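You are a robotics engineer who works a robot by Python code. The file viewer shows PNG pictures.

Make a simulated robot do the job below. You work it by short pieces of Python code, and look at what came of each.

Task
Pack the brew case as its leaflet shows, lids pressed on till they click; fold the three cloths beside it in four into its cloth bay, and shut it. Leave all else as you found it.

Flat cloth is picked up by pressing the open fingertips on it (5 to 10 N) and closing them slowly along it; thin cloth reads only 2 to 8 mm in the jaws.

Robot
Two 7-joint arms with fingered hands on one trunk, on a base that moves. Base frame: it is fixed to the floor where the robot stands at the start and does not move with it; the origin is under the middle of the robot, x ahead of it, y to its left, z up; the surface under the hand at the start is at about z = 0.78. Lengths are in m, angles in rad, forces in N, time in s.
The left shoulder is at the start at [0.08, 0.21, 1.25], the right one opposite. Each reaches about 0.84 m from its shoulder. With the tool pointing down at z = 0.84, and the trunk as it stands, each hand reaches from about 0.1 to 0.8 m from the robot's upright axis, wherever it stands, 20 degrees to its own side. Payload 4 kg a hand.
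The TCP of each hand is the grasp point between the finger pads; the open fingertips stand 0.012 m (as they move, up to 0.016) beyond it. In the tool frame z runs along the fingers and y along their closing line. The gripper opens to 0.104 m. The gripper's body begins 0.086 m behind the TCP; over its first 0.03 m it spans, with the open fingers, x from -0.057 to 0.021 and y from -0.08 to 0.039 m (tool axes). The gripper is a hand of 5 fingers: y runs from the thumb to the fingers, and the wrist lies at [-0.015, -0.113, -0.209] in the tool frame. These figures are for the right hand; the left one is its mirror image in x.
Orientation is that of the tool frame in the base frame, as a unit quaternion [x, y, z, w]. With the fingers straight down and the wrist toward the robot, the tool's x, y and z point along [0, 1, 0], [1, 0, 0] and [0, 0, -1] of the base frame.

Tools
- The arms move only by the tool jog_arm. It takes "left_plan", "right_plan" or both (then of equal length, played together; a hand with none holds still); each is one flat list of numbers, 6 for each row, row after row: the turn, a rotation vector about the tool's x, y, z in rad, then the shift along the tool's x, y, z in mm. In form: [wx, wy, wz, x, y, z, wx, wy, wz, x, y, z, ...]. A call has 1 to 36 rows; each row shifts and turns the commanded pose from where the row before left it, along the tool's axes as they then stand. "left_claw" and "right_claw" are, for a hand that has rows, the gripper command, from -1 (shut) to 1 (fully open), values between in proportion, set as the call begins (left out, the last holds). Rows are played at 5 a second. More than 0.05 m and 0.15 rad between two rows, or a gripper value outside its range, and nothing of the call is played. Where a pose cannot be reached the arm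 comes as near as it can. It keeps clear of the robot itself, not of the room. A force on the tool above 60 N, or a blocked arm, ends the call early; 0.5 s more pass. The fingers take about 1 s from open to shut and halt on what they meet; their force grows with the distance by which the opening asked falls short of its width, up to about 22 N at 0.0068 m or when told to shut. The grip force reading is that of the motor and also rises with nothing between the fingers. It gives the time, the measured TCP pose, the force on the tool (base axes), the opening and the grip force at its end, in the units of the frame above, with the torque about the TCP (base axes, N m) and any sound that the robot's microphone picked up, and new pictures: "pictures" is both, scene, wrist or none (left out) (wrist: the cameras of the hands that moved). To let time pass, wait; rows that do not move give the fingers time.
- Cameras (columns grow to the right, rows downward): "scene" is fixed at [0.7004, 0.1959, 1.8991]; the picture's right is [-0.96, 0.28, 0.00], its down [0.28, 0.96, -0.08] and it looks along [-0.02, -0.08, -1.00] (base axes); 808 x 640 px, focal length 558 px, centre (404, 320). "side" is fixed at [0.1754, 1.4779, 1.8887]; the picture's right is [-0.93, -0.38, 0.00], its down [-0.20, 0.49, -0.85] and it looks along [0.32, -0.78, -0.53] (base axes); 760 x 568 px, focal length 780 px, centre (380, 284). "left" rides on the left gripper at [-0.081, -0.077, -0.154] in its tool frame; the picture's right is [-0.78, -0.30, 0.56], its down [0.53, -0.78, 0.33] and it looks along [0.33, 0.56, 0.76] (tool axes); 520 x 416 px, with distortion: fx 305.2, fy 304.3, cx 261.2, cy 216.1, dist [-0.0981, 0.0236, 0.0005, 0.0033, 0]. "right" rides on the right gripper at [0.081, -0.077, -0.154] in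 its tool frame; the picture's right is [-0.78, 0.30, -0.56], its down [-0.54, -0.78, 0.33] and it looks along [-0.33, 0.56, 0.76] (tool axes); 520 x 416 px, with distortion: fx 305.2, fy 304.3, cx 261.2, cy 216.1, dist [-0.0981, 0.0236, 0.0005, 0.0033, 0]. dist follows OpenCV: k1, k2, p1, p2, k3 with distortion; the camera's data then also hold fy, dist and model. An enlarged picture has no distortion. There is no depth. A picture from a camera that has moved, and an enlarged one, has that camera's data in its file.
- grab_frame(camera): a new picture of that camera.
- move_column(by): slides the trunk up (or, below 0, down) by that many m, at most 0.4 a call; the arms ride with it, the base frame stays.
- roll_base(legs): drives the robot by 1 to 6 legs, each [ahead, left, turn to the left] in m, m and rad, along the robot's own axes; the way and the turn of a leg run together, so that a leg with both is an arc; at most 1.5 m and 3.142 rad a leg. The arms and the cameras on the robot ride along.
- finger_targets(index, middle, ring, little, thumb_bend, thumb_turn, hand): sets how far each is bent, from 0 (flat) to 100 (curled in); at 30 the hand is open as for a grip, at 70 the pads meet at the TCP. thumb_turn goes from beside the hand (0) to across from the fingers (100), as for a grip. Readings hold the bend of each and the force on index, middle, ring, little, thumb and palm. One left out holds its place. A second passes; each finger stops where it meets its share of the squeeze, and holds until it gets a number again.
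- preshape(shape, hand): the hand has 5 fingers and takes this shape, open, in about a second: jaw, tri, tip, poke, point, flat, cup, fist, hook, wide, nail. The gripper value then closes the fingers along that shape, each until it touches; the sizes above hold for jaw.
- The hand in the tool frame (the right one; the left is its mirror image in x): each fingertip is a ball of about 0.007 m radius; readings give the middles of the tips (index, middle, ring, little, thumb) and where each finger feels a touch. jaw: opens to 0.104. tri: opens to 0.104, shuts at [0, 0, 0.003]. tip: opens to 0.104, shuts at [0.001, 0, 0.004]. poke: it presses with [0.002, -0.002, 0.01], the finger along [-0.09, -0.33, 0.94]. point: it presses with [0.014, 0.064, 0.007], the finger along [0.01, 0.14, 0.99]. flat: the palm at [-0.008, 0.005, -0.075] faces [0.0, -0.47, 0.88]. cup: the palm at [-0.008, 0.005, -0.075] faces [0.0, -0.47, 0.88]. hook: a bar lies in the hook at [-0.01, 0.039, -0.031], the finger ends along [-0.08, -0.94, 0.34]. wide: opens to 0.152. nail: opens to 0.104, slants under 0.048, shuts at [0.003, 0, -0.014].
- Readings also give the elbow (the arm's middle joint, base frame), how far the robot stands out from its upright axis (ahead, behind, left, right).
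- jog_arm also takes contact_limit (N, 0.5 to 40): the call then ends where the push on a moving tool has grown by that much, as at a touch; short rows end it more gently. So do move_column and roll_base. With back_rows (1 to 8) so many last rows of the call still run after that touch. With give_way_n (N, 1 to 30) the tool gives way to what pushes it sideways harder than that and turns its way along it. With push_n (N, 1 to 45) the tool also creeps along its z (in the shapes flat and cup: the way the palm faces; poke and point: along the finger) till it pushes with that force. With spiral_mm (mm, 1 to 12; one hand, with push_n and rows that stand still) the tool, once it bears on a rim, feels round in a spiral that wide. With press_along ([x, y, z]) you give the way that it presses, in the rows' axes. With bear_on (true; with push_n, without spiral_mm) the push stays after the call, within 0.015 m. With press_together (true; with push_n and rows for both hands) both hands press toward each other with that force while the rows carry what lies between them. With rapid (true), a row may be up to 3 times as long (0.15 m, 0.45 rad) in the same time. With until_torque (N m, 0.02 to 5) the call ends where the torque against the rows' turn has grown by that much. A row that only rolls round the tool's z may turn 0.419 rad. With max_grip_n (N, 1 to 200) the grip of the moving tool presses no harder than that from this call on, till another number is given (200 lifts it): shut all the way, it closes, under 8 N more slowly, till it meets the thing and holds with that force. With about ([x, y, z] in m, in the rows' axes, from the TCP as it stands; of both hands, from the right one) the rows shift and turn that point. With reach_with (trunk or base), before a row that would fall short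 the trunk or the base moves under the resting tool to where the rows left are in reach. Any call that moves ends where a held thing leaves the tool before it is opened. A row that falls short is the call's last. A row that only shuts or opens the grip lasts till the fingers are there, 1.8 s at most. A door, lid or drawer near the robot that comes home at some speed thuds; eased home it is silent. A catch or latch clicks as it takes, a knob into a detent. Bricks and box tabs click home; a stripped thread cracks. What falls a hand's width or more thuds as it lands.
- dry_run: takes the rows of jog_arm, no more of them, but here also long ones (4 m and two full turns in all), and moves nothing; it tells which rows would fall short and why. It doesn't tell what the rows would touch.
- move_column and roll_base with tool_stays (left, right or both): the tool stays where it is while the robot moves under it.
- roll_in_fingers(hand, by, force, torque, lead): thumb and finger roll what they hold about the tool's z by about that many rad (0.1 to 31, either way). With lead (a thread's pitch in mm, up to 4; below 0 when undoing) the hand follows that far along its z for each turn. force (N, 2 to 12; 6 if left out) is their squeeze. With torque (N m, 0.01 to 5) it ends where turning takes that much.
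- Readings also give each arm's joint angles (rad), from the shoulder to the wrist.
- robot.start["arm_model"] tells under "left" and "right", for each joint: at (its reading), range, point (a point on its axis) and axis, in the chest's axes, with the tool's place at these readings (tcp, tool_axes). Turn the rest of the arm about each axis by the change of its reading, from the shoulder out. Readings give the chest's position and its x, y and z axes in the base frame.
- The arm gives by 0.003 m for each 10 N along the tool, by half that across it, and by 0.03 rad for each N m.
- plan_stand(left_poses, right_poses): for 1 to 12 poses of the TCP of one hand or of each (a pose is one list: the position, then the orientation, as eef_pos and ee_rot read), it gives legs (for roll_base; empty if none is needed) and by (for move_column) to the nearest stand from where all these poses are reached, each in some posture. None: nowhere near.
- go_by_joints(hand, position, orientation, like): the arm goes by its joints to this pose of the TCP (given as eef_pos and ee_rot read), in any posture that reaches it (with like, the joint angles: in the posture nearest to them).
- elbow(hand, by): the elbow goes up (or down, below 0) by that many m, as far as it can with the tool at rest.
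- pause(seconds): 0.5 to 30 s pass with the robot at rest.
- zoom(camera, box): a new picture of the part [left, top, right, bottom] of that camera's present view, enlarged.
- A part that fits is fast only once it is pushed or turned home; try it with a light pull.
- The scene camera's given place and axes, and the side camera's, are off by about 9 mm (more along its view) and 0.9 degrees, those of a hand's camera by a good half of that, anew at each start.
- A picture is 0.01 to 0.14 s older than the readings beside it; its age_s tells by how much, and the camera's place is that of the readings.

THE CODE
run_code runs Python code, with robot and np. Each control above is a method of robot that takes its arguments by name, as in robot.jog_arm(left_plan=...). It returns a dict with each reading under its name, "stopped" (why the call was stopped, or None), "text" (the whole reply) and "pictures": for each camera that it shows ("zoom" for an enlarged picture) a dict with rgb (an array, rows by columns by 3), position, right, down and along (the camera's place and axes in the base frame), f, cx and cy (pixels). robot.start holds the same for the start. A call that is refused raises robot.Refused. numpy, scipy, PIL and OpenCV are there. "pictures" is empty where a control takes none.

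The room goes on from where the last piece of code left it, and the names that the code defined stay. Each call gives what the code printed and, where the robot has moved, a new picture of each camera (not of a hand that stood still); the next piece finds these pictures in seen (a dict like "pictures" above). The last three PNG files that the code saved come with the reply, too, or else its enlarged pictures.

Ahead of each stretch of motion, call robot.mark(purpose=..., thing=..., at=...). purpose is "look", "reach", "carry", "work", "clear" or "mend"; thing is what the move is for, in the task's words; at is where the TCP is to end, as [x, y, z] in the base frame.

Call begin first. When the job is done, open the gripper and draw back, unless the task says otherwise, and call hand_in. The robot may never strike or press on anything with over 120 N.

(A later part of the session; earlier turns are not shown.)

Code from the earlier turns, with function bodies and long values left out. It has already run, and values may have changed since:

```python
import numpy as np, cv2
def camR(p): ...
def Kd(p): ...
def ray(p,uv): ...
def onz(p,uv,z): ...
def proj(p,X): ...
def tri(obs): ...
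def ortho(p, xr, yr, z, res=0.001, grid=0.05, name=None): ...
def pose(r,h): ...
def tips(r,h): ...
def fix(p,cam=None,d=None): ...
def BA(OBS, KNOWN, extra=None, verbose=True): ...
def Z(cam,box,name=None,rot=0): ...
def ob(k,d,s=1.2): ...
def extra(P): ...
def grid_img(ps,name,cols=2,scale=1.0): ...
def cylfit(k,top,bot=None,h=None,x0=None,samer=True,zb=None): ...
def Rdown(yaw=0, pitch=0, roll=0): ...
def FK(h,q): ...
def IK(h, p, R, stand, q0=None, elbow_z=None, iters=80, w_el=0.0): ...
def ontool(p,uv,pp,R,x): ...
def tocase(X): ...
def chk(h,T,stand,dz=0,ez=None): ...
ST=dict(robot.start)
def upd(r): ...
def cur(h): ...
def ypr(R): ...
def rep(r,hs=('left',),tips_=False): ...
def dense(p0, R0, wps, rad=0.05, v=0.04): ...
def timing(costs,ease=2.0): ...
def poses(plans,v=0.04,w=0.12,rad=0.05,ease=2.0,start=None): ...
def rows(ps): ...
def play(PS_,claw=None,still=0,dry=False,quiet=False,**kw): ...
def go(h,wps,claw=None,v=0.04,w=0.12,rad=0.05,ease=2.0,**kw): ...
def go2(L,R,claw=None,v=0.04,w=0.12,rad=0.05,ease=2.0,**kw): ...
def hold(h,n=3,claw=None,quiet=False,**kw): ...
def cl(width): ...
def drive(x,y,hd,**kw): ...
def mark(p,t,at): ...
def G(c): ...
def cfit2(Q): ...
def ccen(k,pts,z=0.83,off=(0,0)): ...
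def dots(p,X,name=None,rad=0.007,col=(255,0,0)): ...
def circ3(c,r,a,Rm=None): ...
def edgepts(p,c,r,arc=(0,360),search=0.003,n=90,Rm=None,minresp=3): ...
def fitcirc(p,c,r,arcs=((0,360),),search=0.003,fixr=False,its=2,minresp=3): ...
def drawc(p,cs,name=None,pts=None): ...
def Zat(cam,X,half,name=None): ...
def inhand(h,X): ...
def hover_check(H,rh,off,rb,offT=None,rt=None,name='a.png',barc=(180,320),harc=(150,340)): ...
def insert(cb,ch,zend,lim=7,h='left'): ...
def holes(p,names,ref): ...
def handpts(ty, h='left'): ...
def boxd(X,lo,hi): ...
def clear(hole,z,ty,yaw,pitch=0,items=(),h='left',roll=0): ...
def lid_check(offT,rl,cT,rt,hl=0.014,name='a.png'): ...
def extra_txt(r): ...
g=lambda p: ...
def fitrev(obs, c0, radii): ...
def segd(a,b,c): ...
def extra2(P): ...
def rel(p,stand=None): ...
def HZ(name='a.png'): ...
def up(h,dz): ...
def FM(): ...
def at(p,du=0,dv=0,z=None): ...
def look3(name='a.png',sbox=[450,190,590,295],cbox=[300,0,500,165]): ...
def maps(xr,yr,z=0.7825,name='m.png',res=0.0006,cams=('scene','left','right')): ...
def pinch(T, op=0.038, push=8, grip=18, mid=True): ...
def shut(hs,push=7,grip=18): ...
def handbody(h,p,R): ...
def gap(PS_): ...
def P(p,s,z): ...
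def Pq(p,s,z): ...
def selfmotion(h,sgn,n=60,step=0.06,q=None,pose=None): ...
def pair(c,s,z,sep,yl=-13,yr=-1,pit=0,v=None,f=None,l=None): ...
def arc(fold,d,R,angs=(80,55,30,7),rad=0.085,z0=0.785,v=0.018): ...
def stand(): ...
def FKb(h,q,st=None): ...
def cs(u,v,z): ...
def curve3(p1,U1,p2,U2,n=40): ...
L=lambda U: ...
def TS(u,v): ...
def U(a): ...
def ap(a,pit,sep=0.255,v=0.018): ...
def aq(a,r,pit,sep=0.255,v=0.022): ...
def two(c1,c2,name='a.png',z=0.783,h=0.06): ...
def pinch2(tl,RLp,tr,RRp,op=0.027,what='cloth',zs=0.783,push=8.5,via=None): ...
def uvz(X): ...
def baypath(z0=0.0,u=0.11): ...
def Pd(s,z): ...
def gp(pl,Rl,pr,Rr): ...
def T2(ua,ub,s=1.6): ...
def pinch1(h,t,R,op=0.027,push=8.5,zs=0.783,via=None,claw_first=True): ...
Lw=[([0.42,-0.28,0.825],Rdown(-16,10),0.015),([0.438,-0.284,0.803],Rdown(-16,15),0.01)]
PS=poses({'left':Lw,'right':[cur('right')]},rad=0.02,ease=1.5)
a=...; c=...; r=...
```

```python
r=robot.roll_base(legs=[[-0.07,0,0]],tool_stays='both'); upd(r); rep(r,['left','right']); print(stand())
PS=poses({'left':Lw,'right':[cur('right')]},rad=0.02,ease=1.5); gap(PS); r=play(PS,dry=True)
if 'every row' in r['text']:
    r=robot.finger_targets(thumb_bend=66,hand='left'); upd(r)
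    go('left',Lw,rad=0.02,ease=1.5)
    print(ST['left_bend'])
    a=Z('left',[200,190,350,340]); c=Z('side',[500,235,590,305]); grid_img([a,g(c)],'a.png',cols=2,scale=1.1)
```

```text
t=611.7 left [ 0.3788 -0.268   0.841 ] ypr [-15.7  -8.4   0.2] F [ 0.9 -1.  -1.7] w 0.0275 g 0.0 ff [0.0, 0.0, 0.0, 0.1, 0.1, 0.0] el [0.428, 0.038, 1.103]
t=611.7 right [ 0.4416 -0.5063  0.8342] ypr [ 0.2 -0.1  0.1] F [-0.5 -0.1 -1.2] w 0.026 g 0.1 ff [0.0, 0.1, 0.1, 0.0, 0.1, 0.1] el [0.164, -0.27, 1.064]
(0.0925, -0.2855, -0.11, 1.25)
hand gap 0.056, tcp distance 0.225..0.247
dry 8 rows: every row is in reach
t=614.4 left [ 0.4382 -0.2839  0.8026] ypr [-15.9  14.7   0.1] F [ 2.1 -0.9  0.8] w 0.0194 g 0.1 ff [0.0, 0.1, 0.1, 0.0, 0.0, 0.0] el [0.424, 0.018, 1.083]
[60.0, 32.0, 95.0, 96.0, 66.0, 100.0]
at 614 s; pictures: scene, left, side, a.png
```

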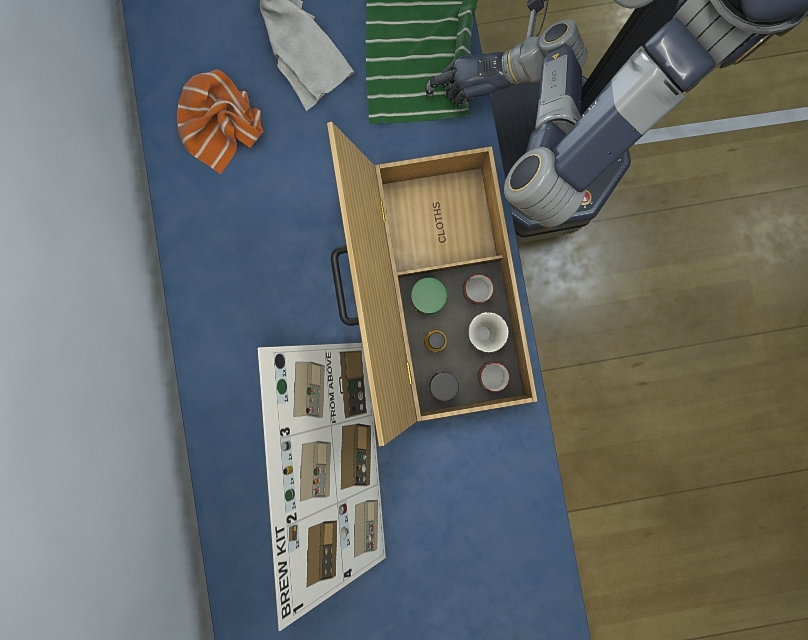

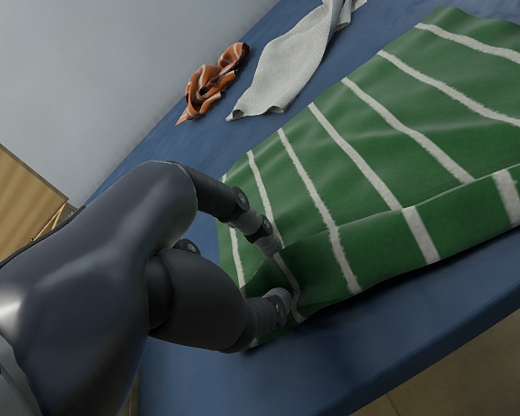

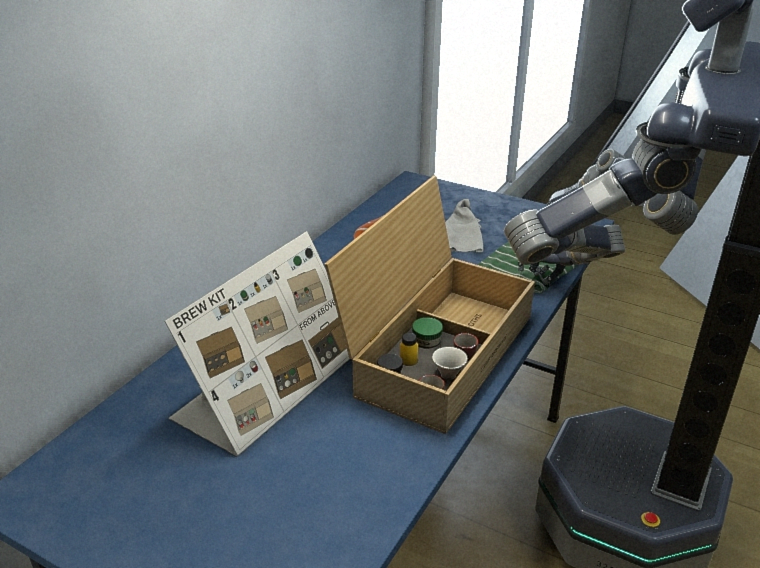

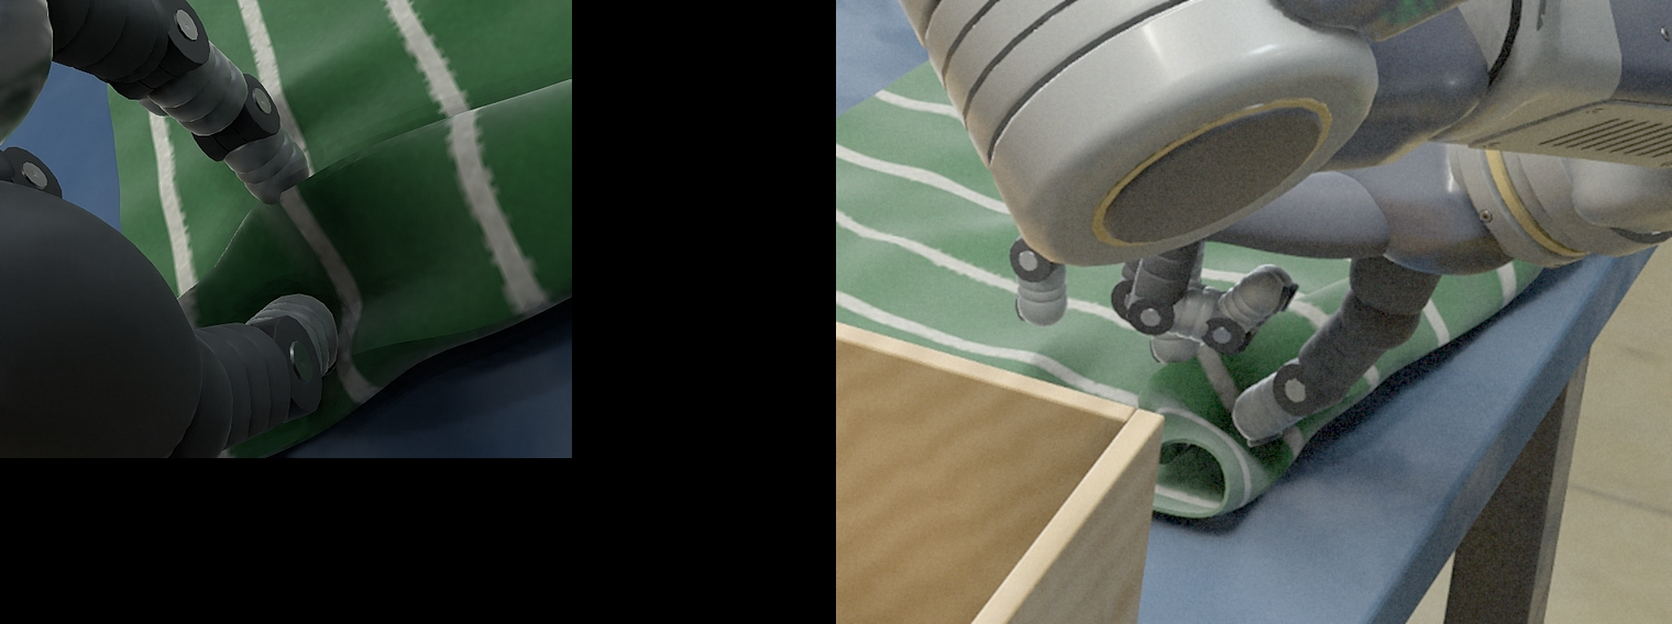

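```python
hold('left',5,push_n=9,press_along=list(cur('left')[1].inv().apply([0,0,-1.])))
r=robot.finger_targets(index=25,hand='left'); upd(r); rep(r,['left']); print(ST['left_bend'])
a=Z('left',[150,130,370,340]); c=Z('side',[500,235,590,305]); grid_img([a,g(c)],'a.png',cols=2,scale=1.1)
```

```text
* left_mean force [2.07, 0.77, 3.25]
  * right_mean force [-1.53, 0.11, -1.01]
t=615.6 left [ 0.4372 -0.2839  0.7949] ypr [-15.8  14.8   0.1] F [1.3 1.7 7.6] w 0.0172 g 0.0 ff [0.0, 0.0, 0.0, 0.0, 0.0, 0.0] el [0.422, 0.017, 1.08]
  * left_mean force [1.54, 1.97, 4.07]
  * right_mean force [0.38, -0.13, -0.67]
t=616.9 left [ 0.4382 -0.2837  0.7923] ypr [-15.8  14.8   0.1] F [2.6 2.5 1.5] w 0.0334 g 0.1 ff [0.0, 0.1, 0.0, 0.0, 0.0, 0.1] el [0.422, 0.017, 1.079]
[42.0, 32.0, 95.0, 96.0, 69.0, 100.0]
at 617 s; pictures: scene, left, side, a.png
```

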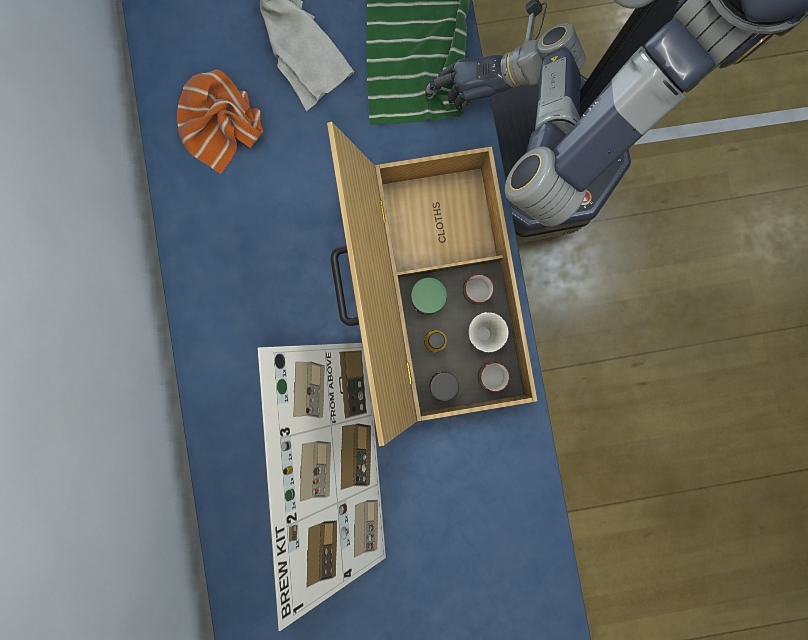

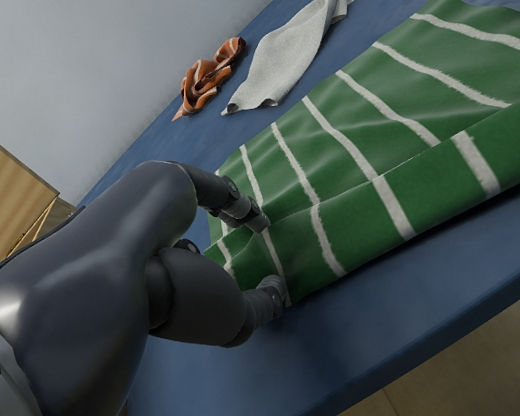

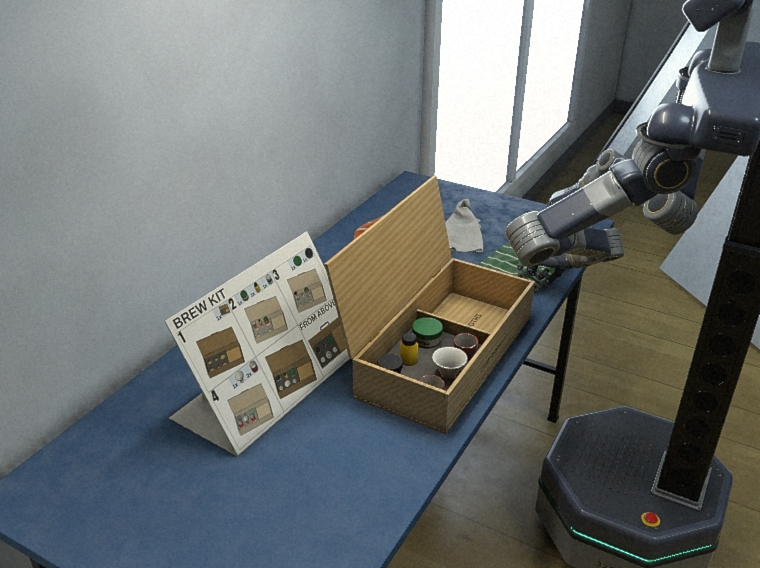

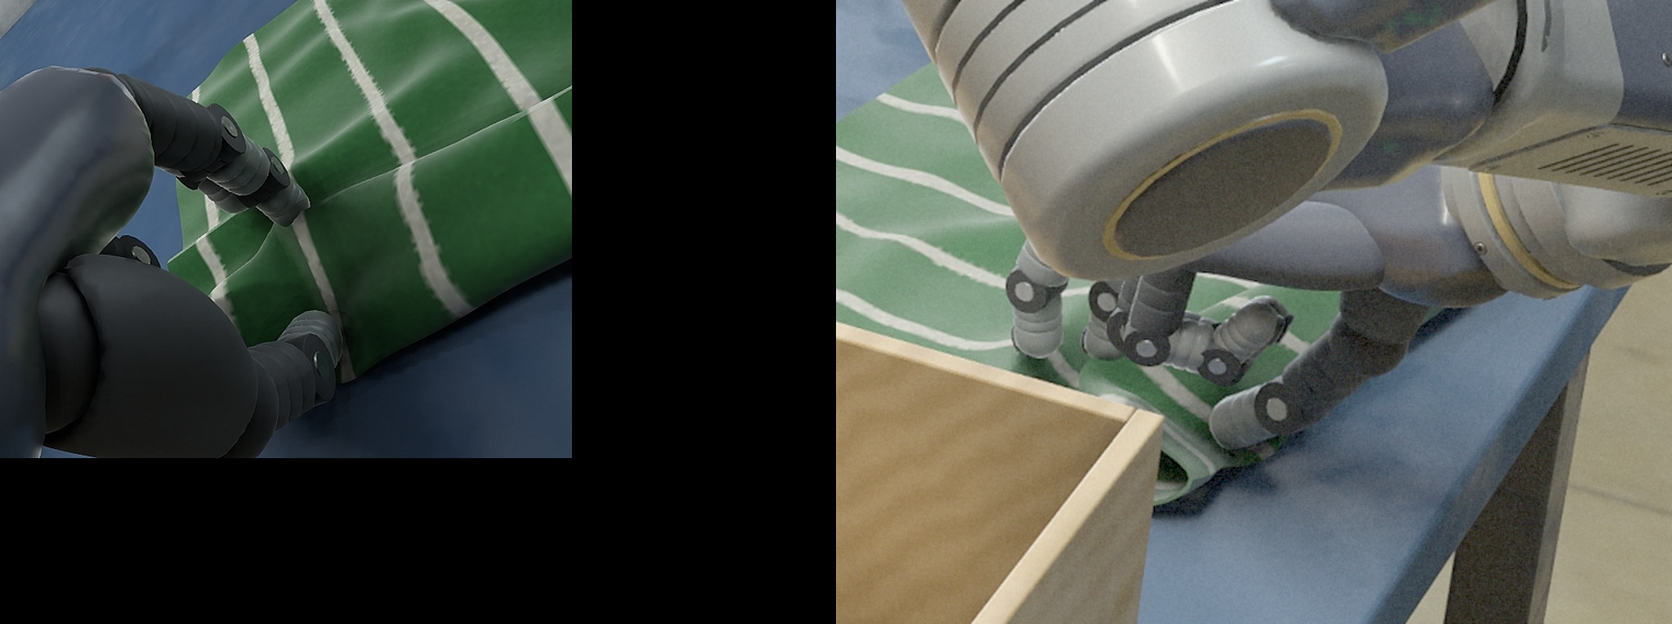

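```python
a=Z('left',[225,195,290,255]); b=G('right'); grid_img([a,b],'a.png',cols=2,scale=1.6)
print(ST['left_fingertips'], ST.get('left_touch'))
```

```text
[[-0.0059, 0.0418, 0.0053], [0.0105, 0.0562, 0.004], [0.0248, -0.0074, -0.0544], [0.0363, -0.0081, -0.0622], [-0.0005, -0.0066, 0.0011]] [None, None, None, None, [-0.0049, -0.0174, 0.0101]]
at 618 s; pictures: a.png
```

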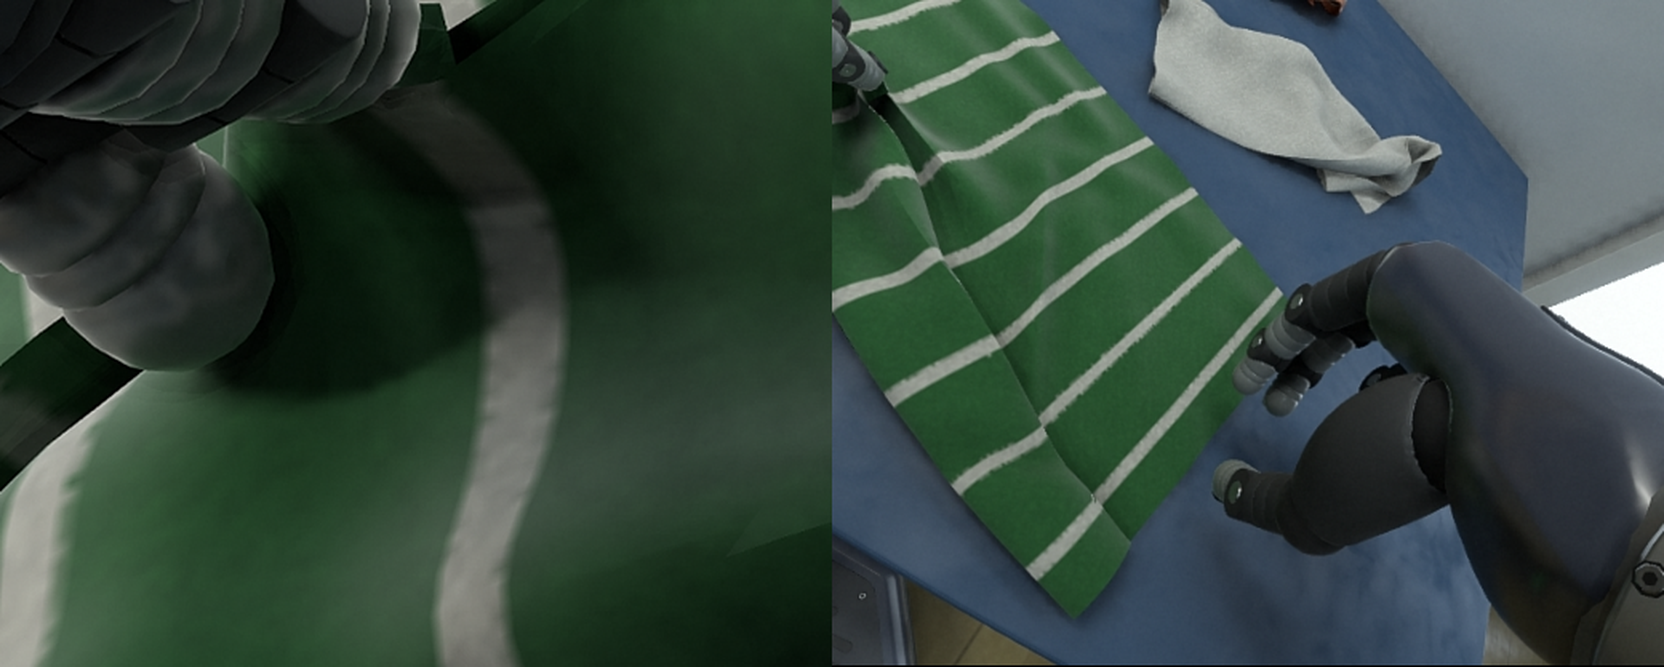

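```python
a=Z('left',[180,150,340,330]); b=Z('right',[0,10,80,100]); c=Z('side',[505,245,565,295]); d=Z('scene',[410,65,480,125])
grid_img([a,b,g(c),d],'a.png',cols=2,scale=1.1)
```

```text
at 618 s; pictures: a.png
```

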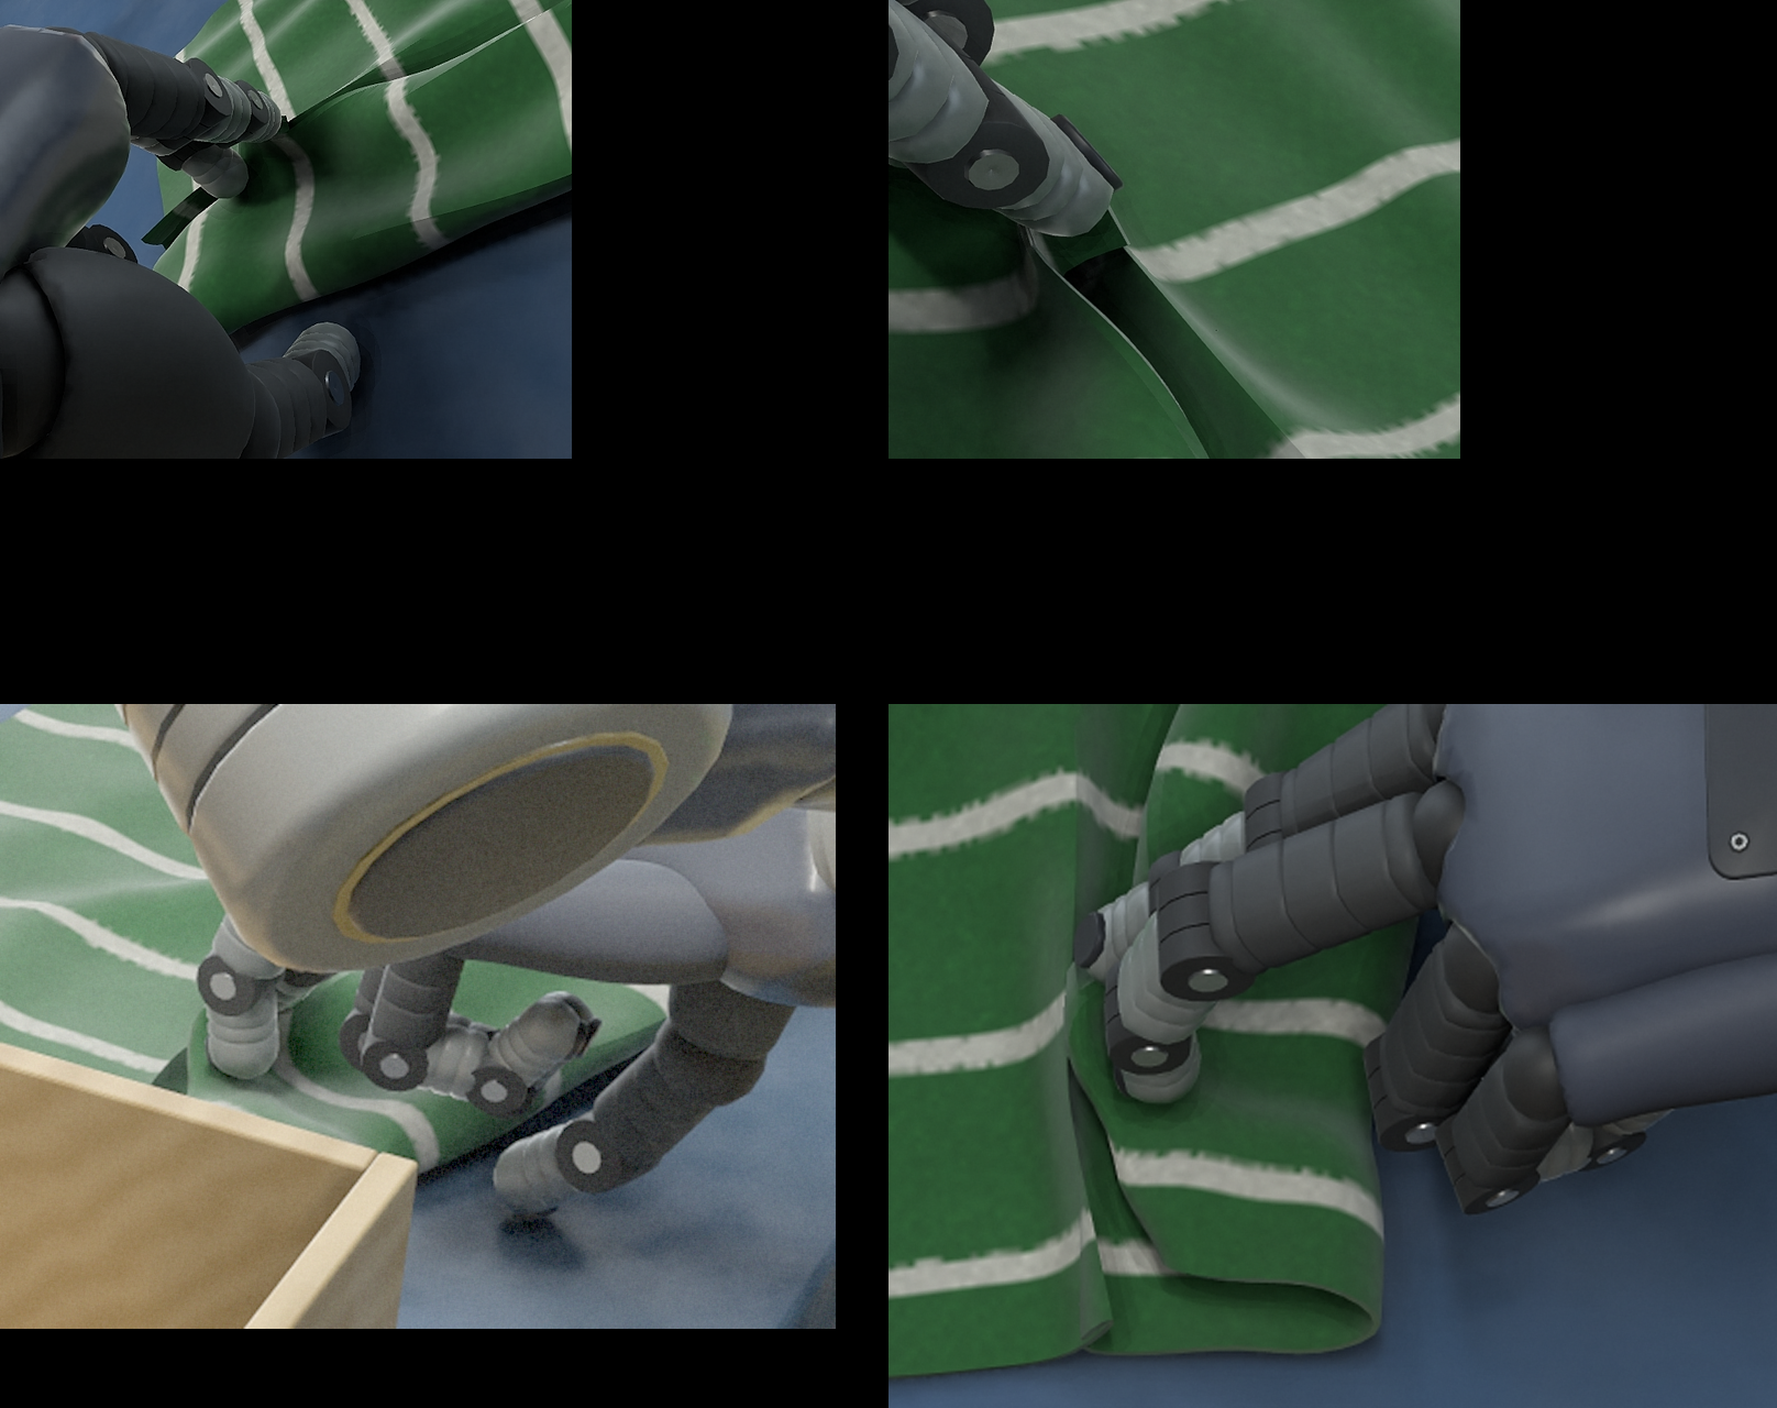

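```python
mark('mend','green cloth (hem snagged on a fingertip)',[0.41,-0.277,0.835])
go('left',[([0.432,-0.282,0.815],Rdown(-16,12),0.012),([0.405,-0.275,0.835],Rdown(-16,0),0.015)],rad=0.01,ease=1)
print(ST['left_bend'])
a=Z('left',[180,150,340,330]); b=Z('right',[0,0,130,150]); c=Z('side',[505,235,585,300]); d=Z('scene',[410,55,490,125])
grid_img([a,b,g(c),d],'a.png',cols=2,scale=1.0)
```

```text
t=620.1 left [ 0.4046 -0.2746  0.8348] ypr [-16.3   0.1   0.1] F [ 3.9 -0.6 -3.5] w 0.0618 g 0.1 ff [0.0, 0.0, 0.0, 0.0, 0.0, 0.0] el [0.429, 0.035, 1.102]
[26.0, 32.0, 95.0, 96.0, 67.0, 100.0]
at 620 s; pictures: scene, left, side, a.png
```

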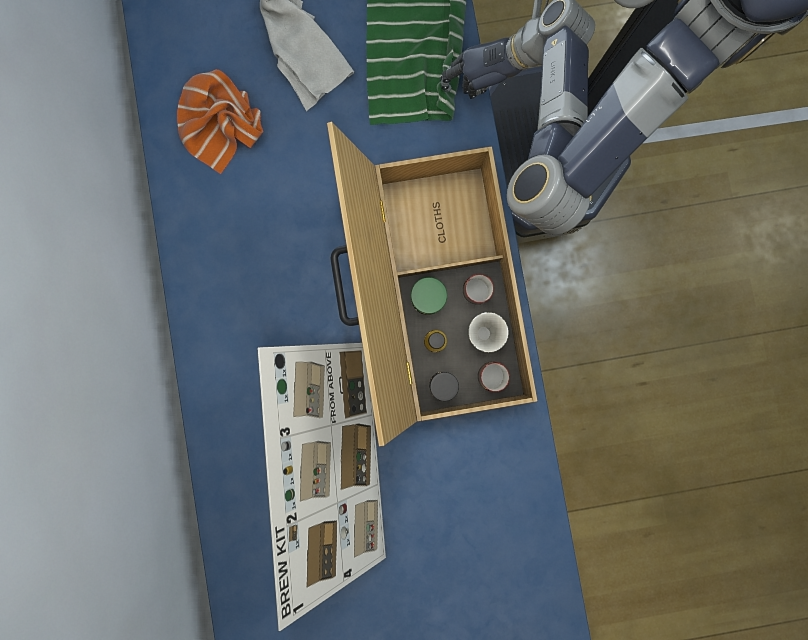

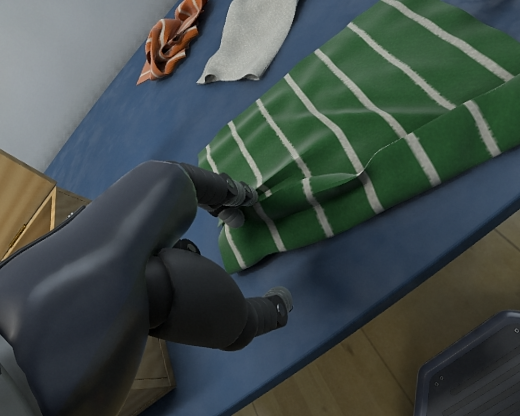

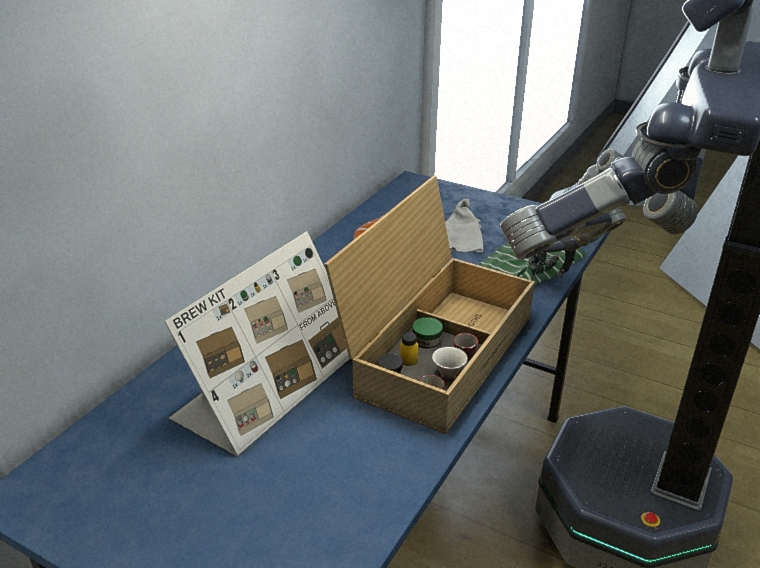

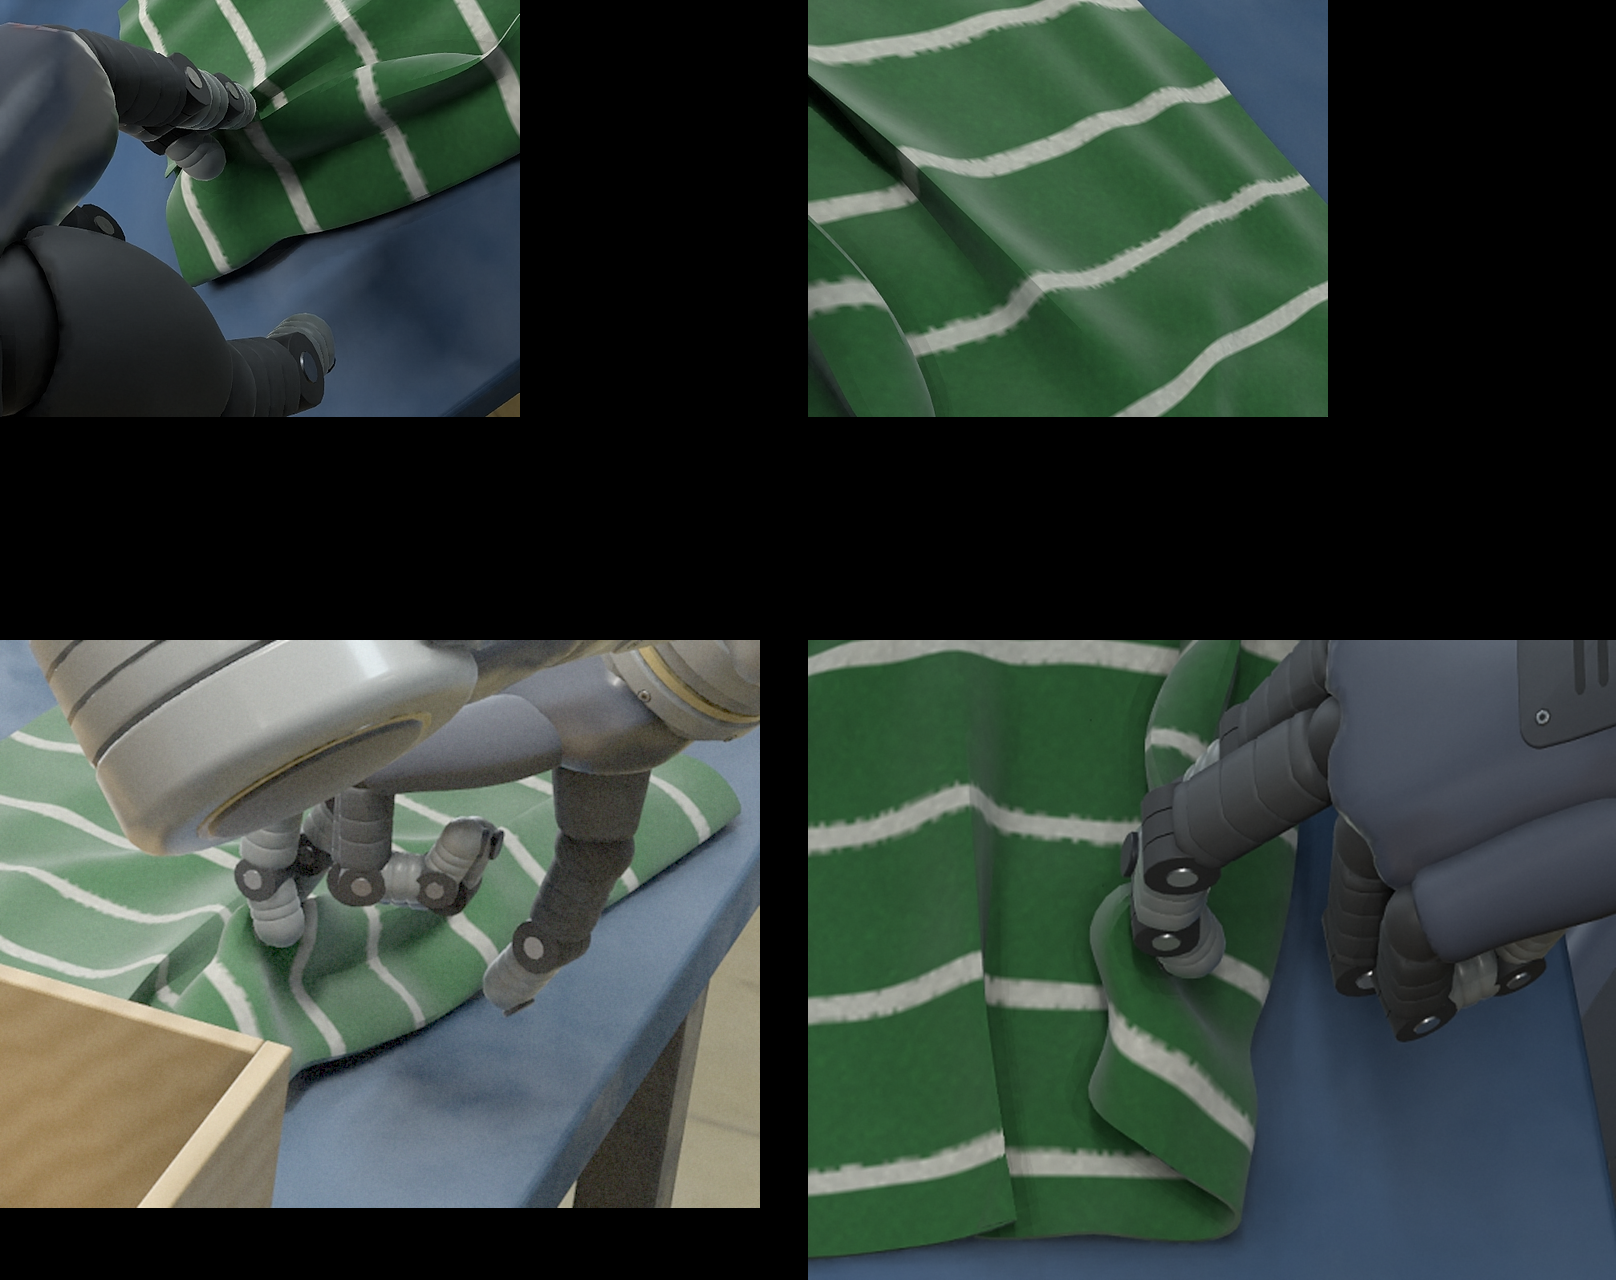

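```python
print(ST['left_fingertips'])
tipT=np.array(ST['left_fingertips'][0])
pl,Rl0=cur('left'); print('tip',pl+Rl0.apply(tipT))
Rl=Rdown(-35,20)
for pin in [(0.505,-0.375),(0.50,-0.39),(0.515,-0.39)]:
    for yr in (30,45,60):
        out=[]
        for tip,R_ in [(pl+Rl0.apply(tipT),Rl0),((0.445,-0.29,0.85),Rl),((0.43,-0.28,0.88),Rl)]:
            out.append(round(float(min(gp(np.array(tip)-R_.apply(tipT),R_,(*pin,z),Rdown(yr)) for z in (0.79,0.83))),3))
        print(pin,yr,out)
maps((0.35,0.66),(-0.58,-0.21),res=0.0006)
```

```text
[[-0.0069, 0.0641, 0.0004], [0.0114, 0.0577, 0.0043], [0.0248, -0.0074, -0.0544], [0.0363, -0.0081, -0.0622], [-0.0014, -0.0125, 0.0032]]
tip [ 0.4642 -0.2992  0.8345]
(0.505, -0.375) 30 [0.025, 0.062, 0.062]
(0.505, -0.375) 45 [0.043, 0.092, 0.09]
(0.505, -0.375) 60 [0.063, 0.103, 0.119]
(0.5, -0.39) 30 [0.036, 0.077, 0.076]
(0.5, -0.39) 45 [0.046, 0.106, 0.105]
(0.5, -0.39) 60 [0.069, 0.11, 0.129]
(0.515, -0.39) 30 [0.038, 0.077, 0.075]
(0.515, -0.39) 45 [0.059, 0.106, 0.104]
(0.515, -0.39) 60 [0.08, 0.121, 0.133]
at 620 s; pictures: m.png
```

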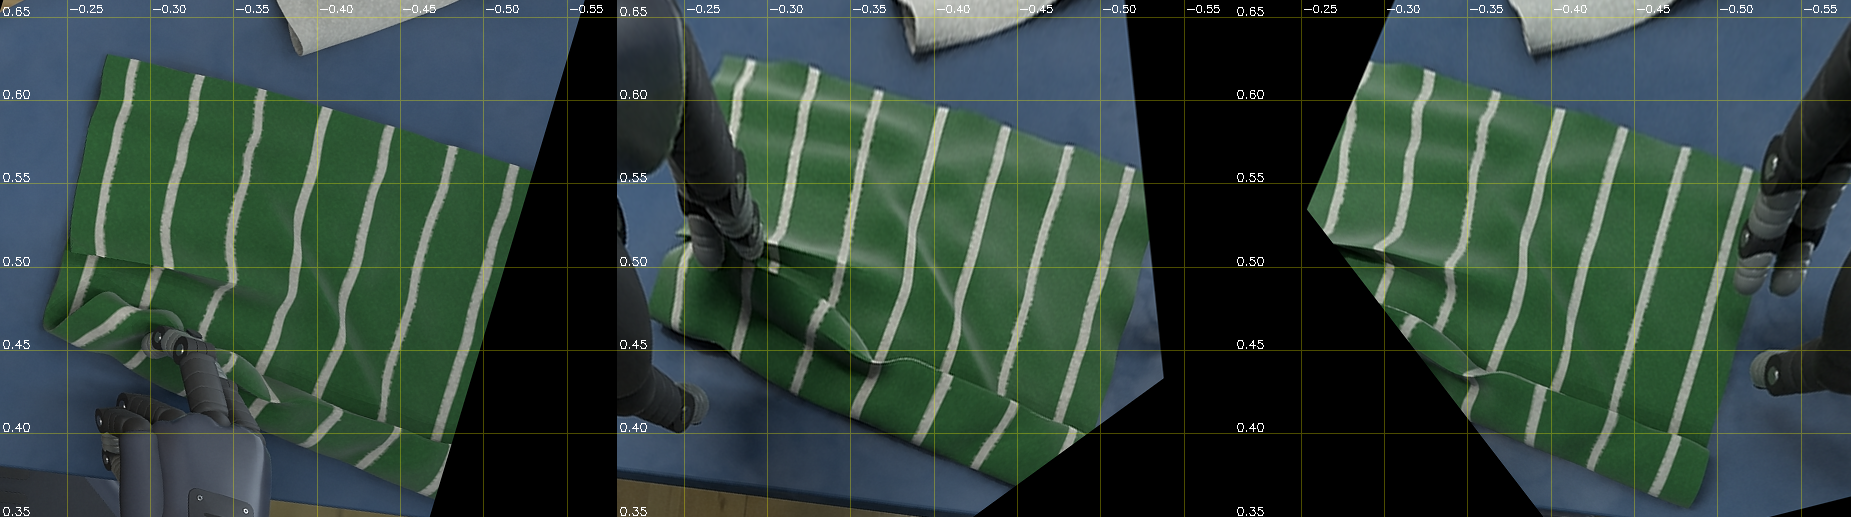

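```python
mark('mend','green cloth (hem snagged on a fingertip)',[0.478,-0.372,0.791])
Rl=Rdown(-35,20); pin=np.array([0.478,-0.372,0.783])
tip1=np.array([0.44,-0.30,0.85])
PS=poses({'left':[(tip1-Rl.apply(tipT),Rl,0.015)],'right':[([0.475,-0.39,0.83],Rdown(33),0.025),([*pin[:2],0.799],Rdown(35),0.012)]},rad=0.02,ease=1.5); gap(PS); r=play(PS,dry=True)
if 'every row' in r['text']:
    play(PS,quiet=True)
    hold('right',7,push_n=18,bear_on=True)
    a=G('left'); b=G('right'); grid_img([a,b],'a.png',cols=2,scale=1.6)
```

```text
hand gap 0.054, tcp distance 0.143..0.234
dry 10 rows: left hand would fall short: row 6, 7, 8, 9 (row 6: joint 3 at its end (1 is at the shoulder); short by 0.002 m and 0.052 rad; another posture of the arm reaches the last pose; with reach_with the robot looks for a place from which the rows are in reach)
at 620 s; pictures: scene, side
```

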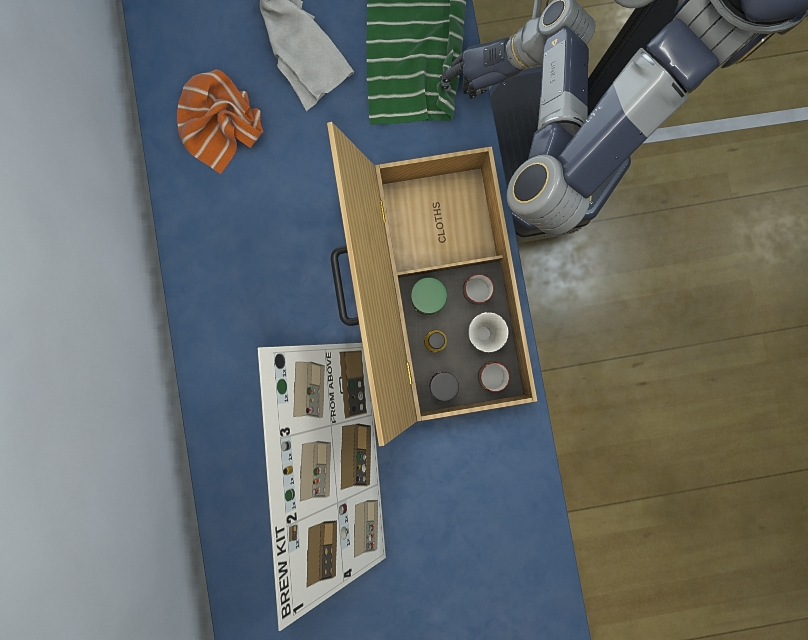

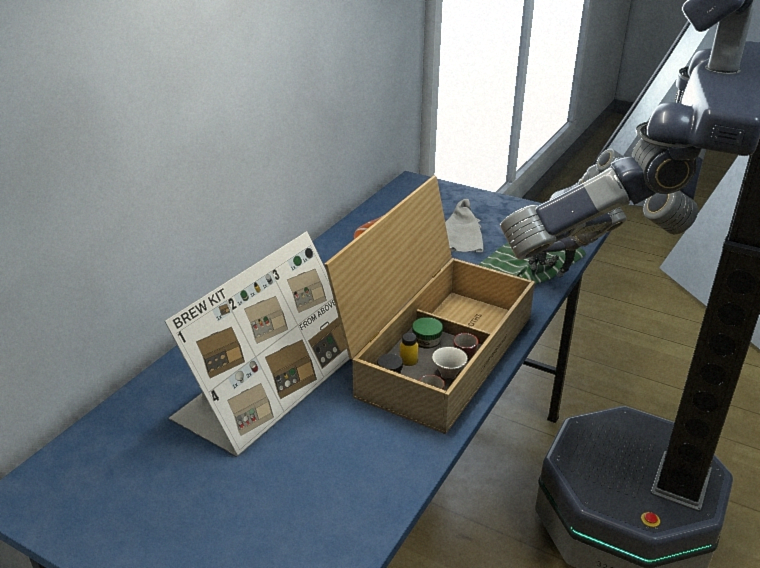

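```python
Rl=Rdown(-25,5)
tip1=np.array([0.447,-0.305,0.86]); tip2=np.array([0.428,-0.275,0.925])
Rw=[([0.475,-0.39,0.83],Rdown(33),0.025),([*pin[:2],0.799],Rdown(35),0.012)]
PS2=poses({'left':[(tip1-Rl.apply(tipT),Rl,0.015),(tip2-Rl.apply(tipT),Rl,0.015)]},rad=0.02,ease=1.5); r2=play(PS2,dry=True)
PS=poses({'left':[(tip1-Rl.apply(tipT),Rl,0.015)],'right':Rw},rad=0.02,ease=1.5); gap(PS); r=play(PS,dry=True)
if 'every row' in r['text'] and 'every row' in r2['text']:
    play(PS,quiet=True)
    hold('right',7,push_n=18,bear_on=True)
    a=G('left'); b=G('right'); grid_img([a,b],'a.png',cols=2,scale=1.6)
```

```text
dry 8 rows: every row is in reach
hand gap 0.037, tcp distance 0.141..0.234
dry 10 rows: every row is in reach
  * left_mean force [3.05, 0.51, -2.02]
  * right_mean force [-1.31, -1.14, 14.13]
t=624.6 right [ 0.4783 -0.3715  0.7921] ypr [34.9 -0.1 -0.1] F [-0.4 -0.2 15.4] w 0.0262 g 2.9 ff [0.1, 0.0, 0.1, 0.1, 0.0, 0.0] el [0.129, -0.31, 1.022]
at 625 s; pictures: scene, right, left, side, a.png
```

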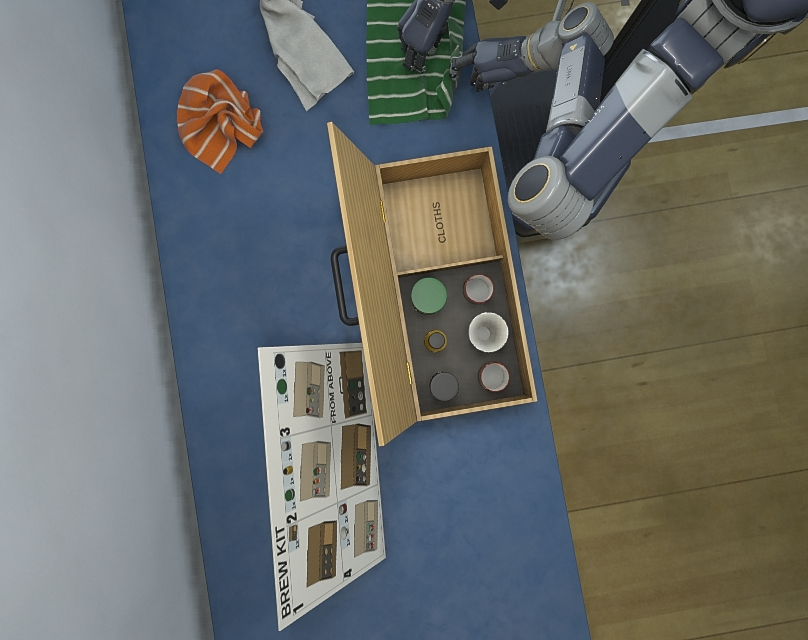

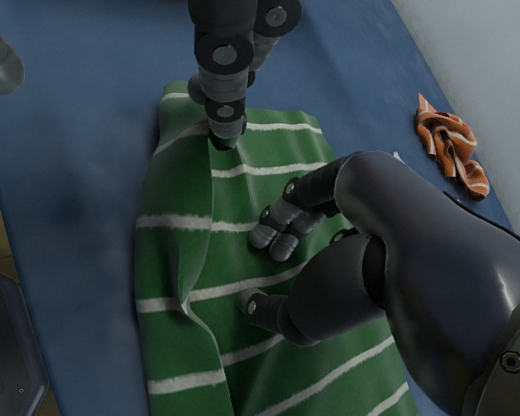

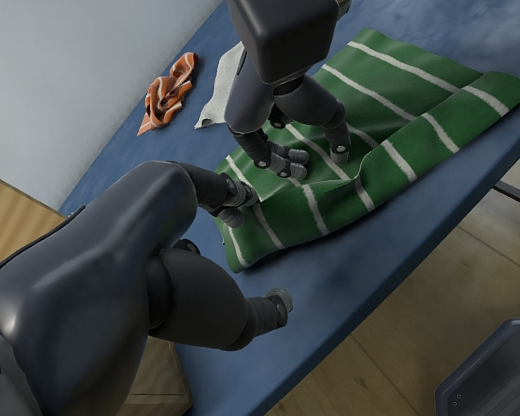

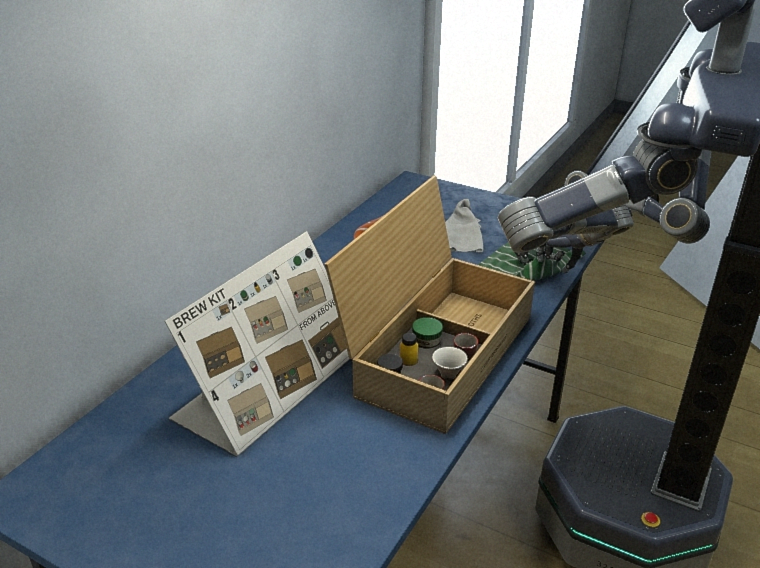

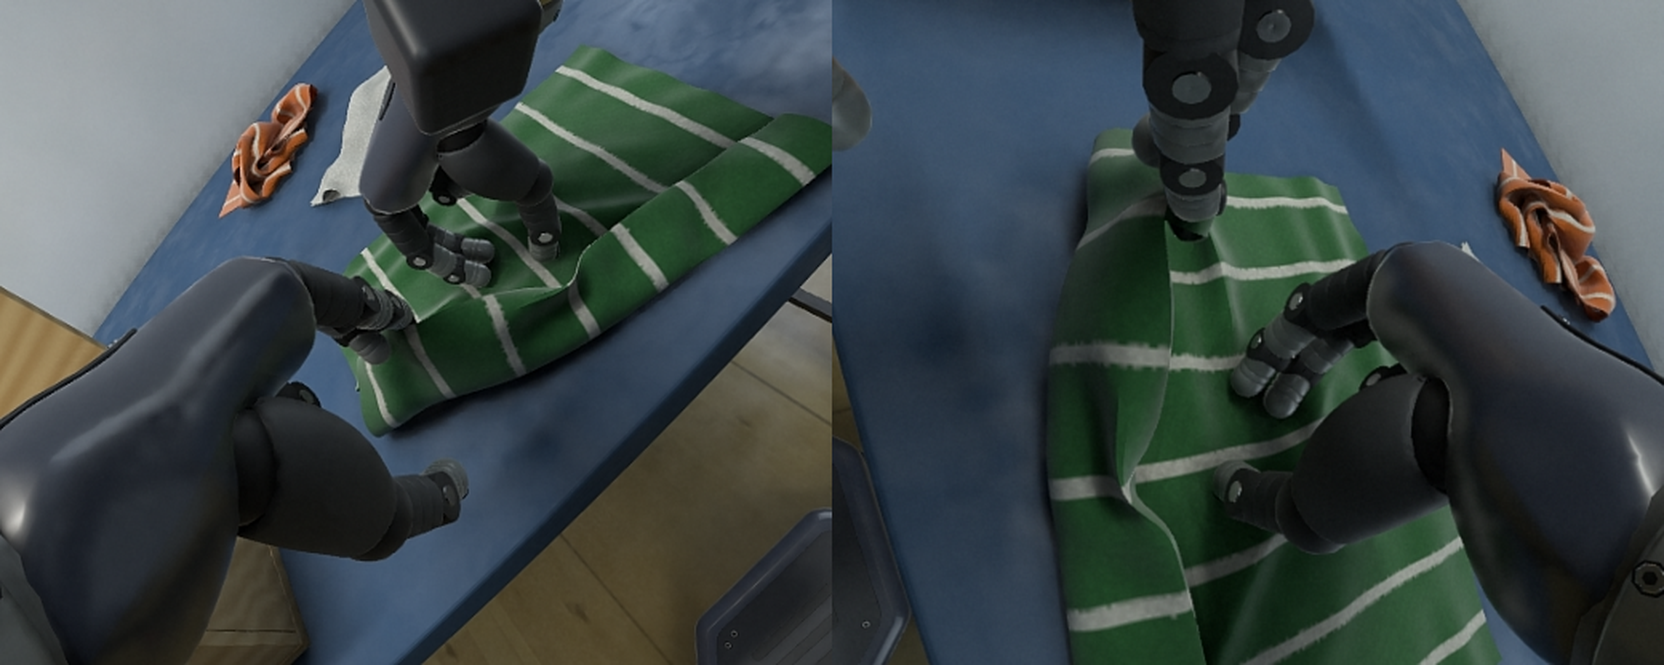

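```python
z0=Z('right',[190,105,260,165])
r=go('left',[(tip2-Rl.apply(tipT),Rl,0.006)],ease=1,contact_limit=14); rep(r,['right']); print(ST['left_bend'])
z1=Z('right',[130,0,330,200]); a=G('left'); b=G('right'); grid_img([z0,z1,a,b],'a.png',cols=2,scale=1.5)
```

```text
t=628.6 left [ 0.3737 -0.2416  0.9177] ypr [-25.3   4.5   0. ] F [ 1.9 -4.5 -4.7] w 0.0629 g 0.1 ff [0.0, 0.0, 0.0, 0.0, 0.1, 0.1] el [0.437, 0.068, 1.1549]
   off target left [ 0.7  0.1 -2.1]
t=628.6 right [ 0.4797 -0.3697  0.7913] ypr [35.   0.7  0.2] F [ 0.9  2.1 18.5] w 0.0257 g 0.6 ff [0.1, 0.1, 0.0, 0.1, 0.0, 0.1] el [0.127, -0.31, 1.022]
[25.0, 32.0, 95.0, 96.0, 67.0, 100.0]
at 629 s; pictures: scene, left, side, a.png
```

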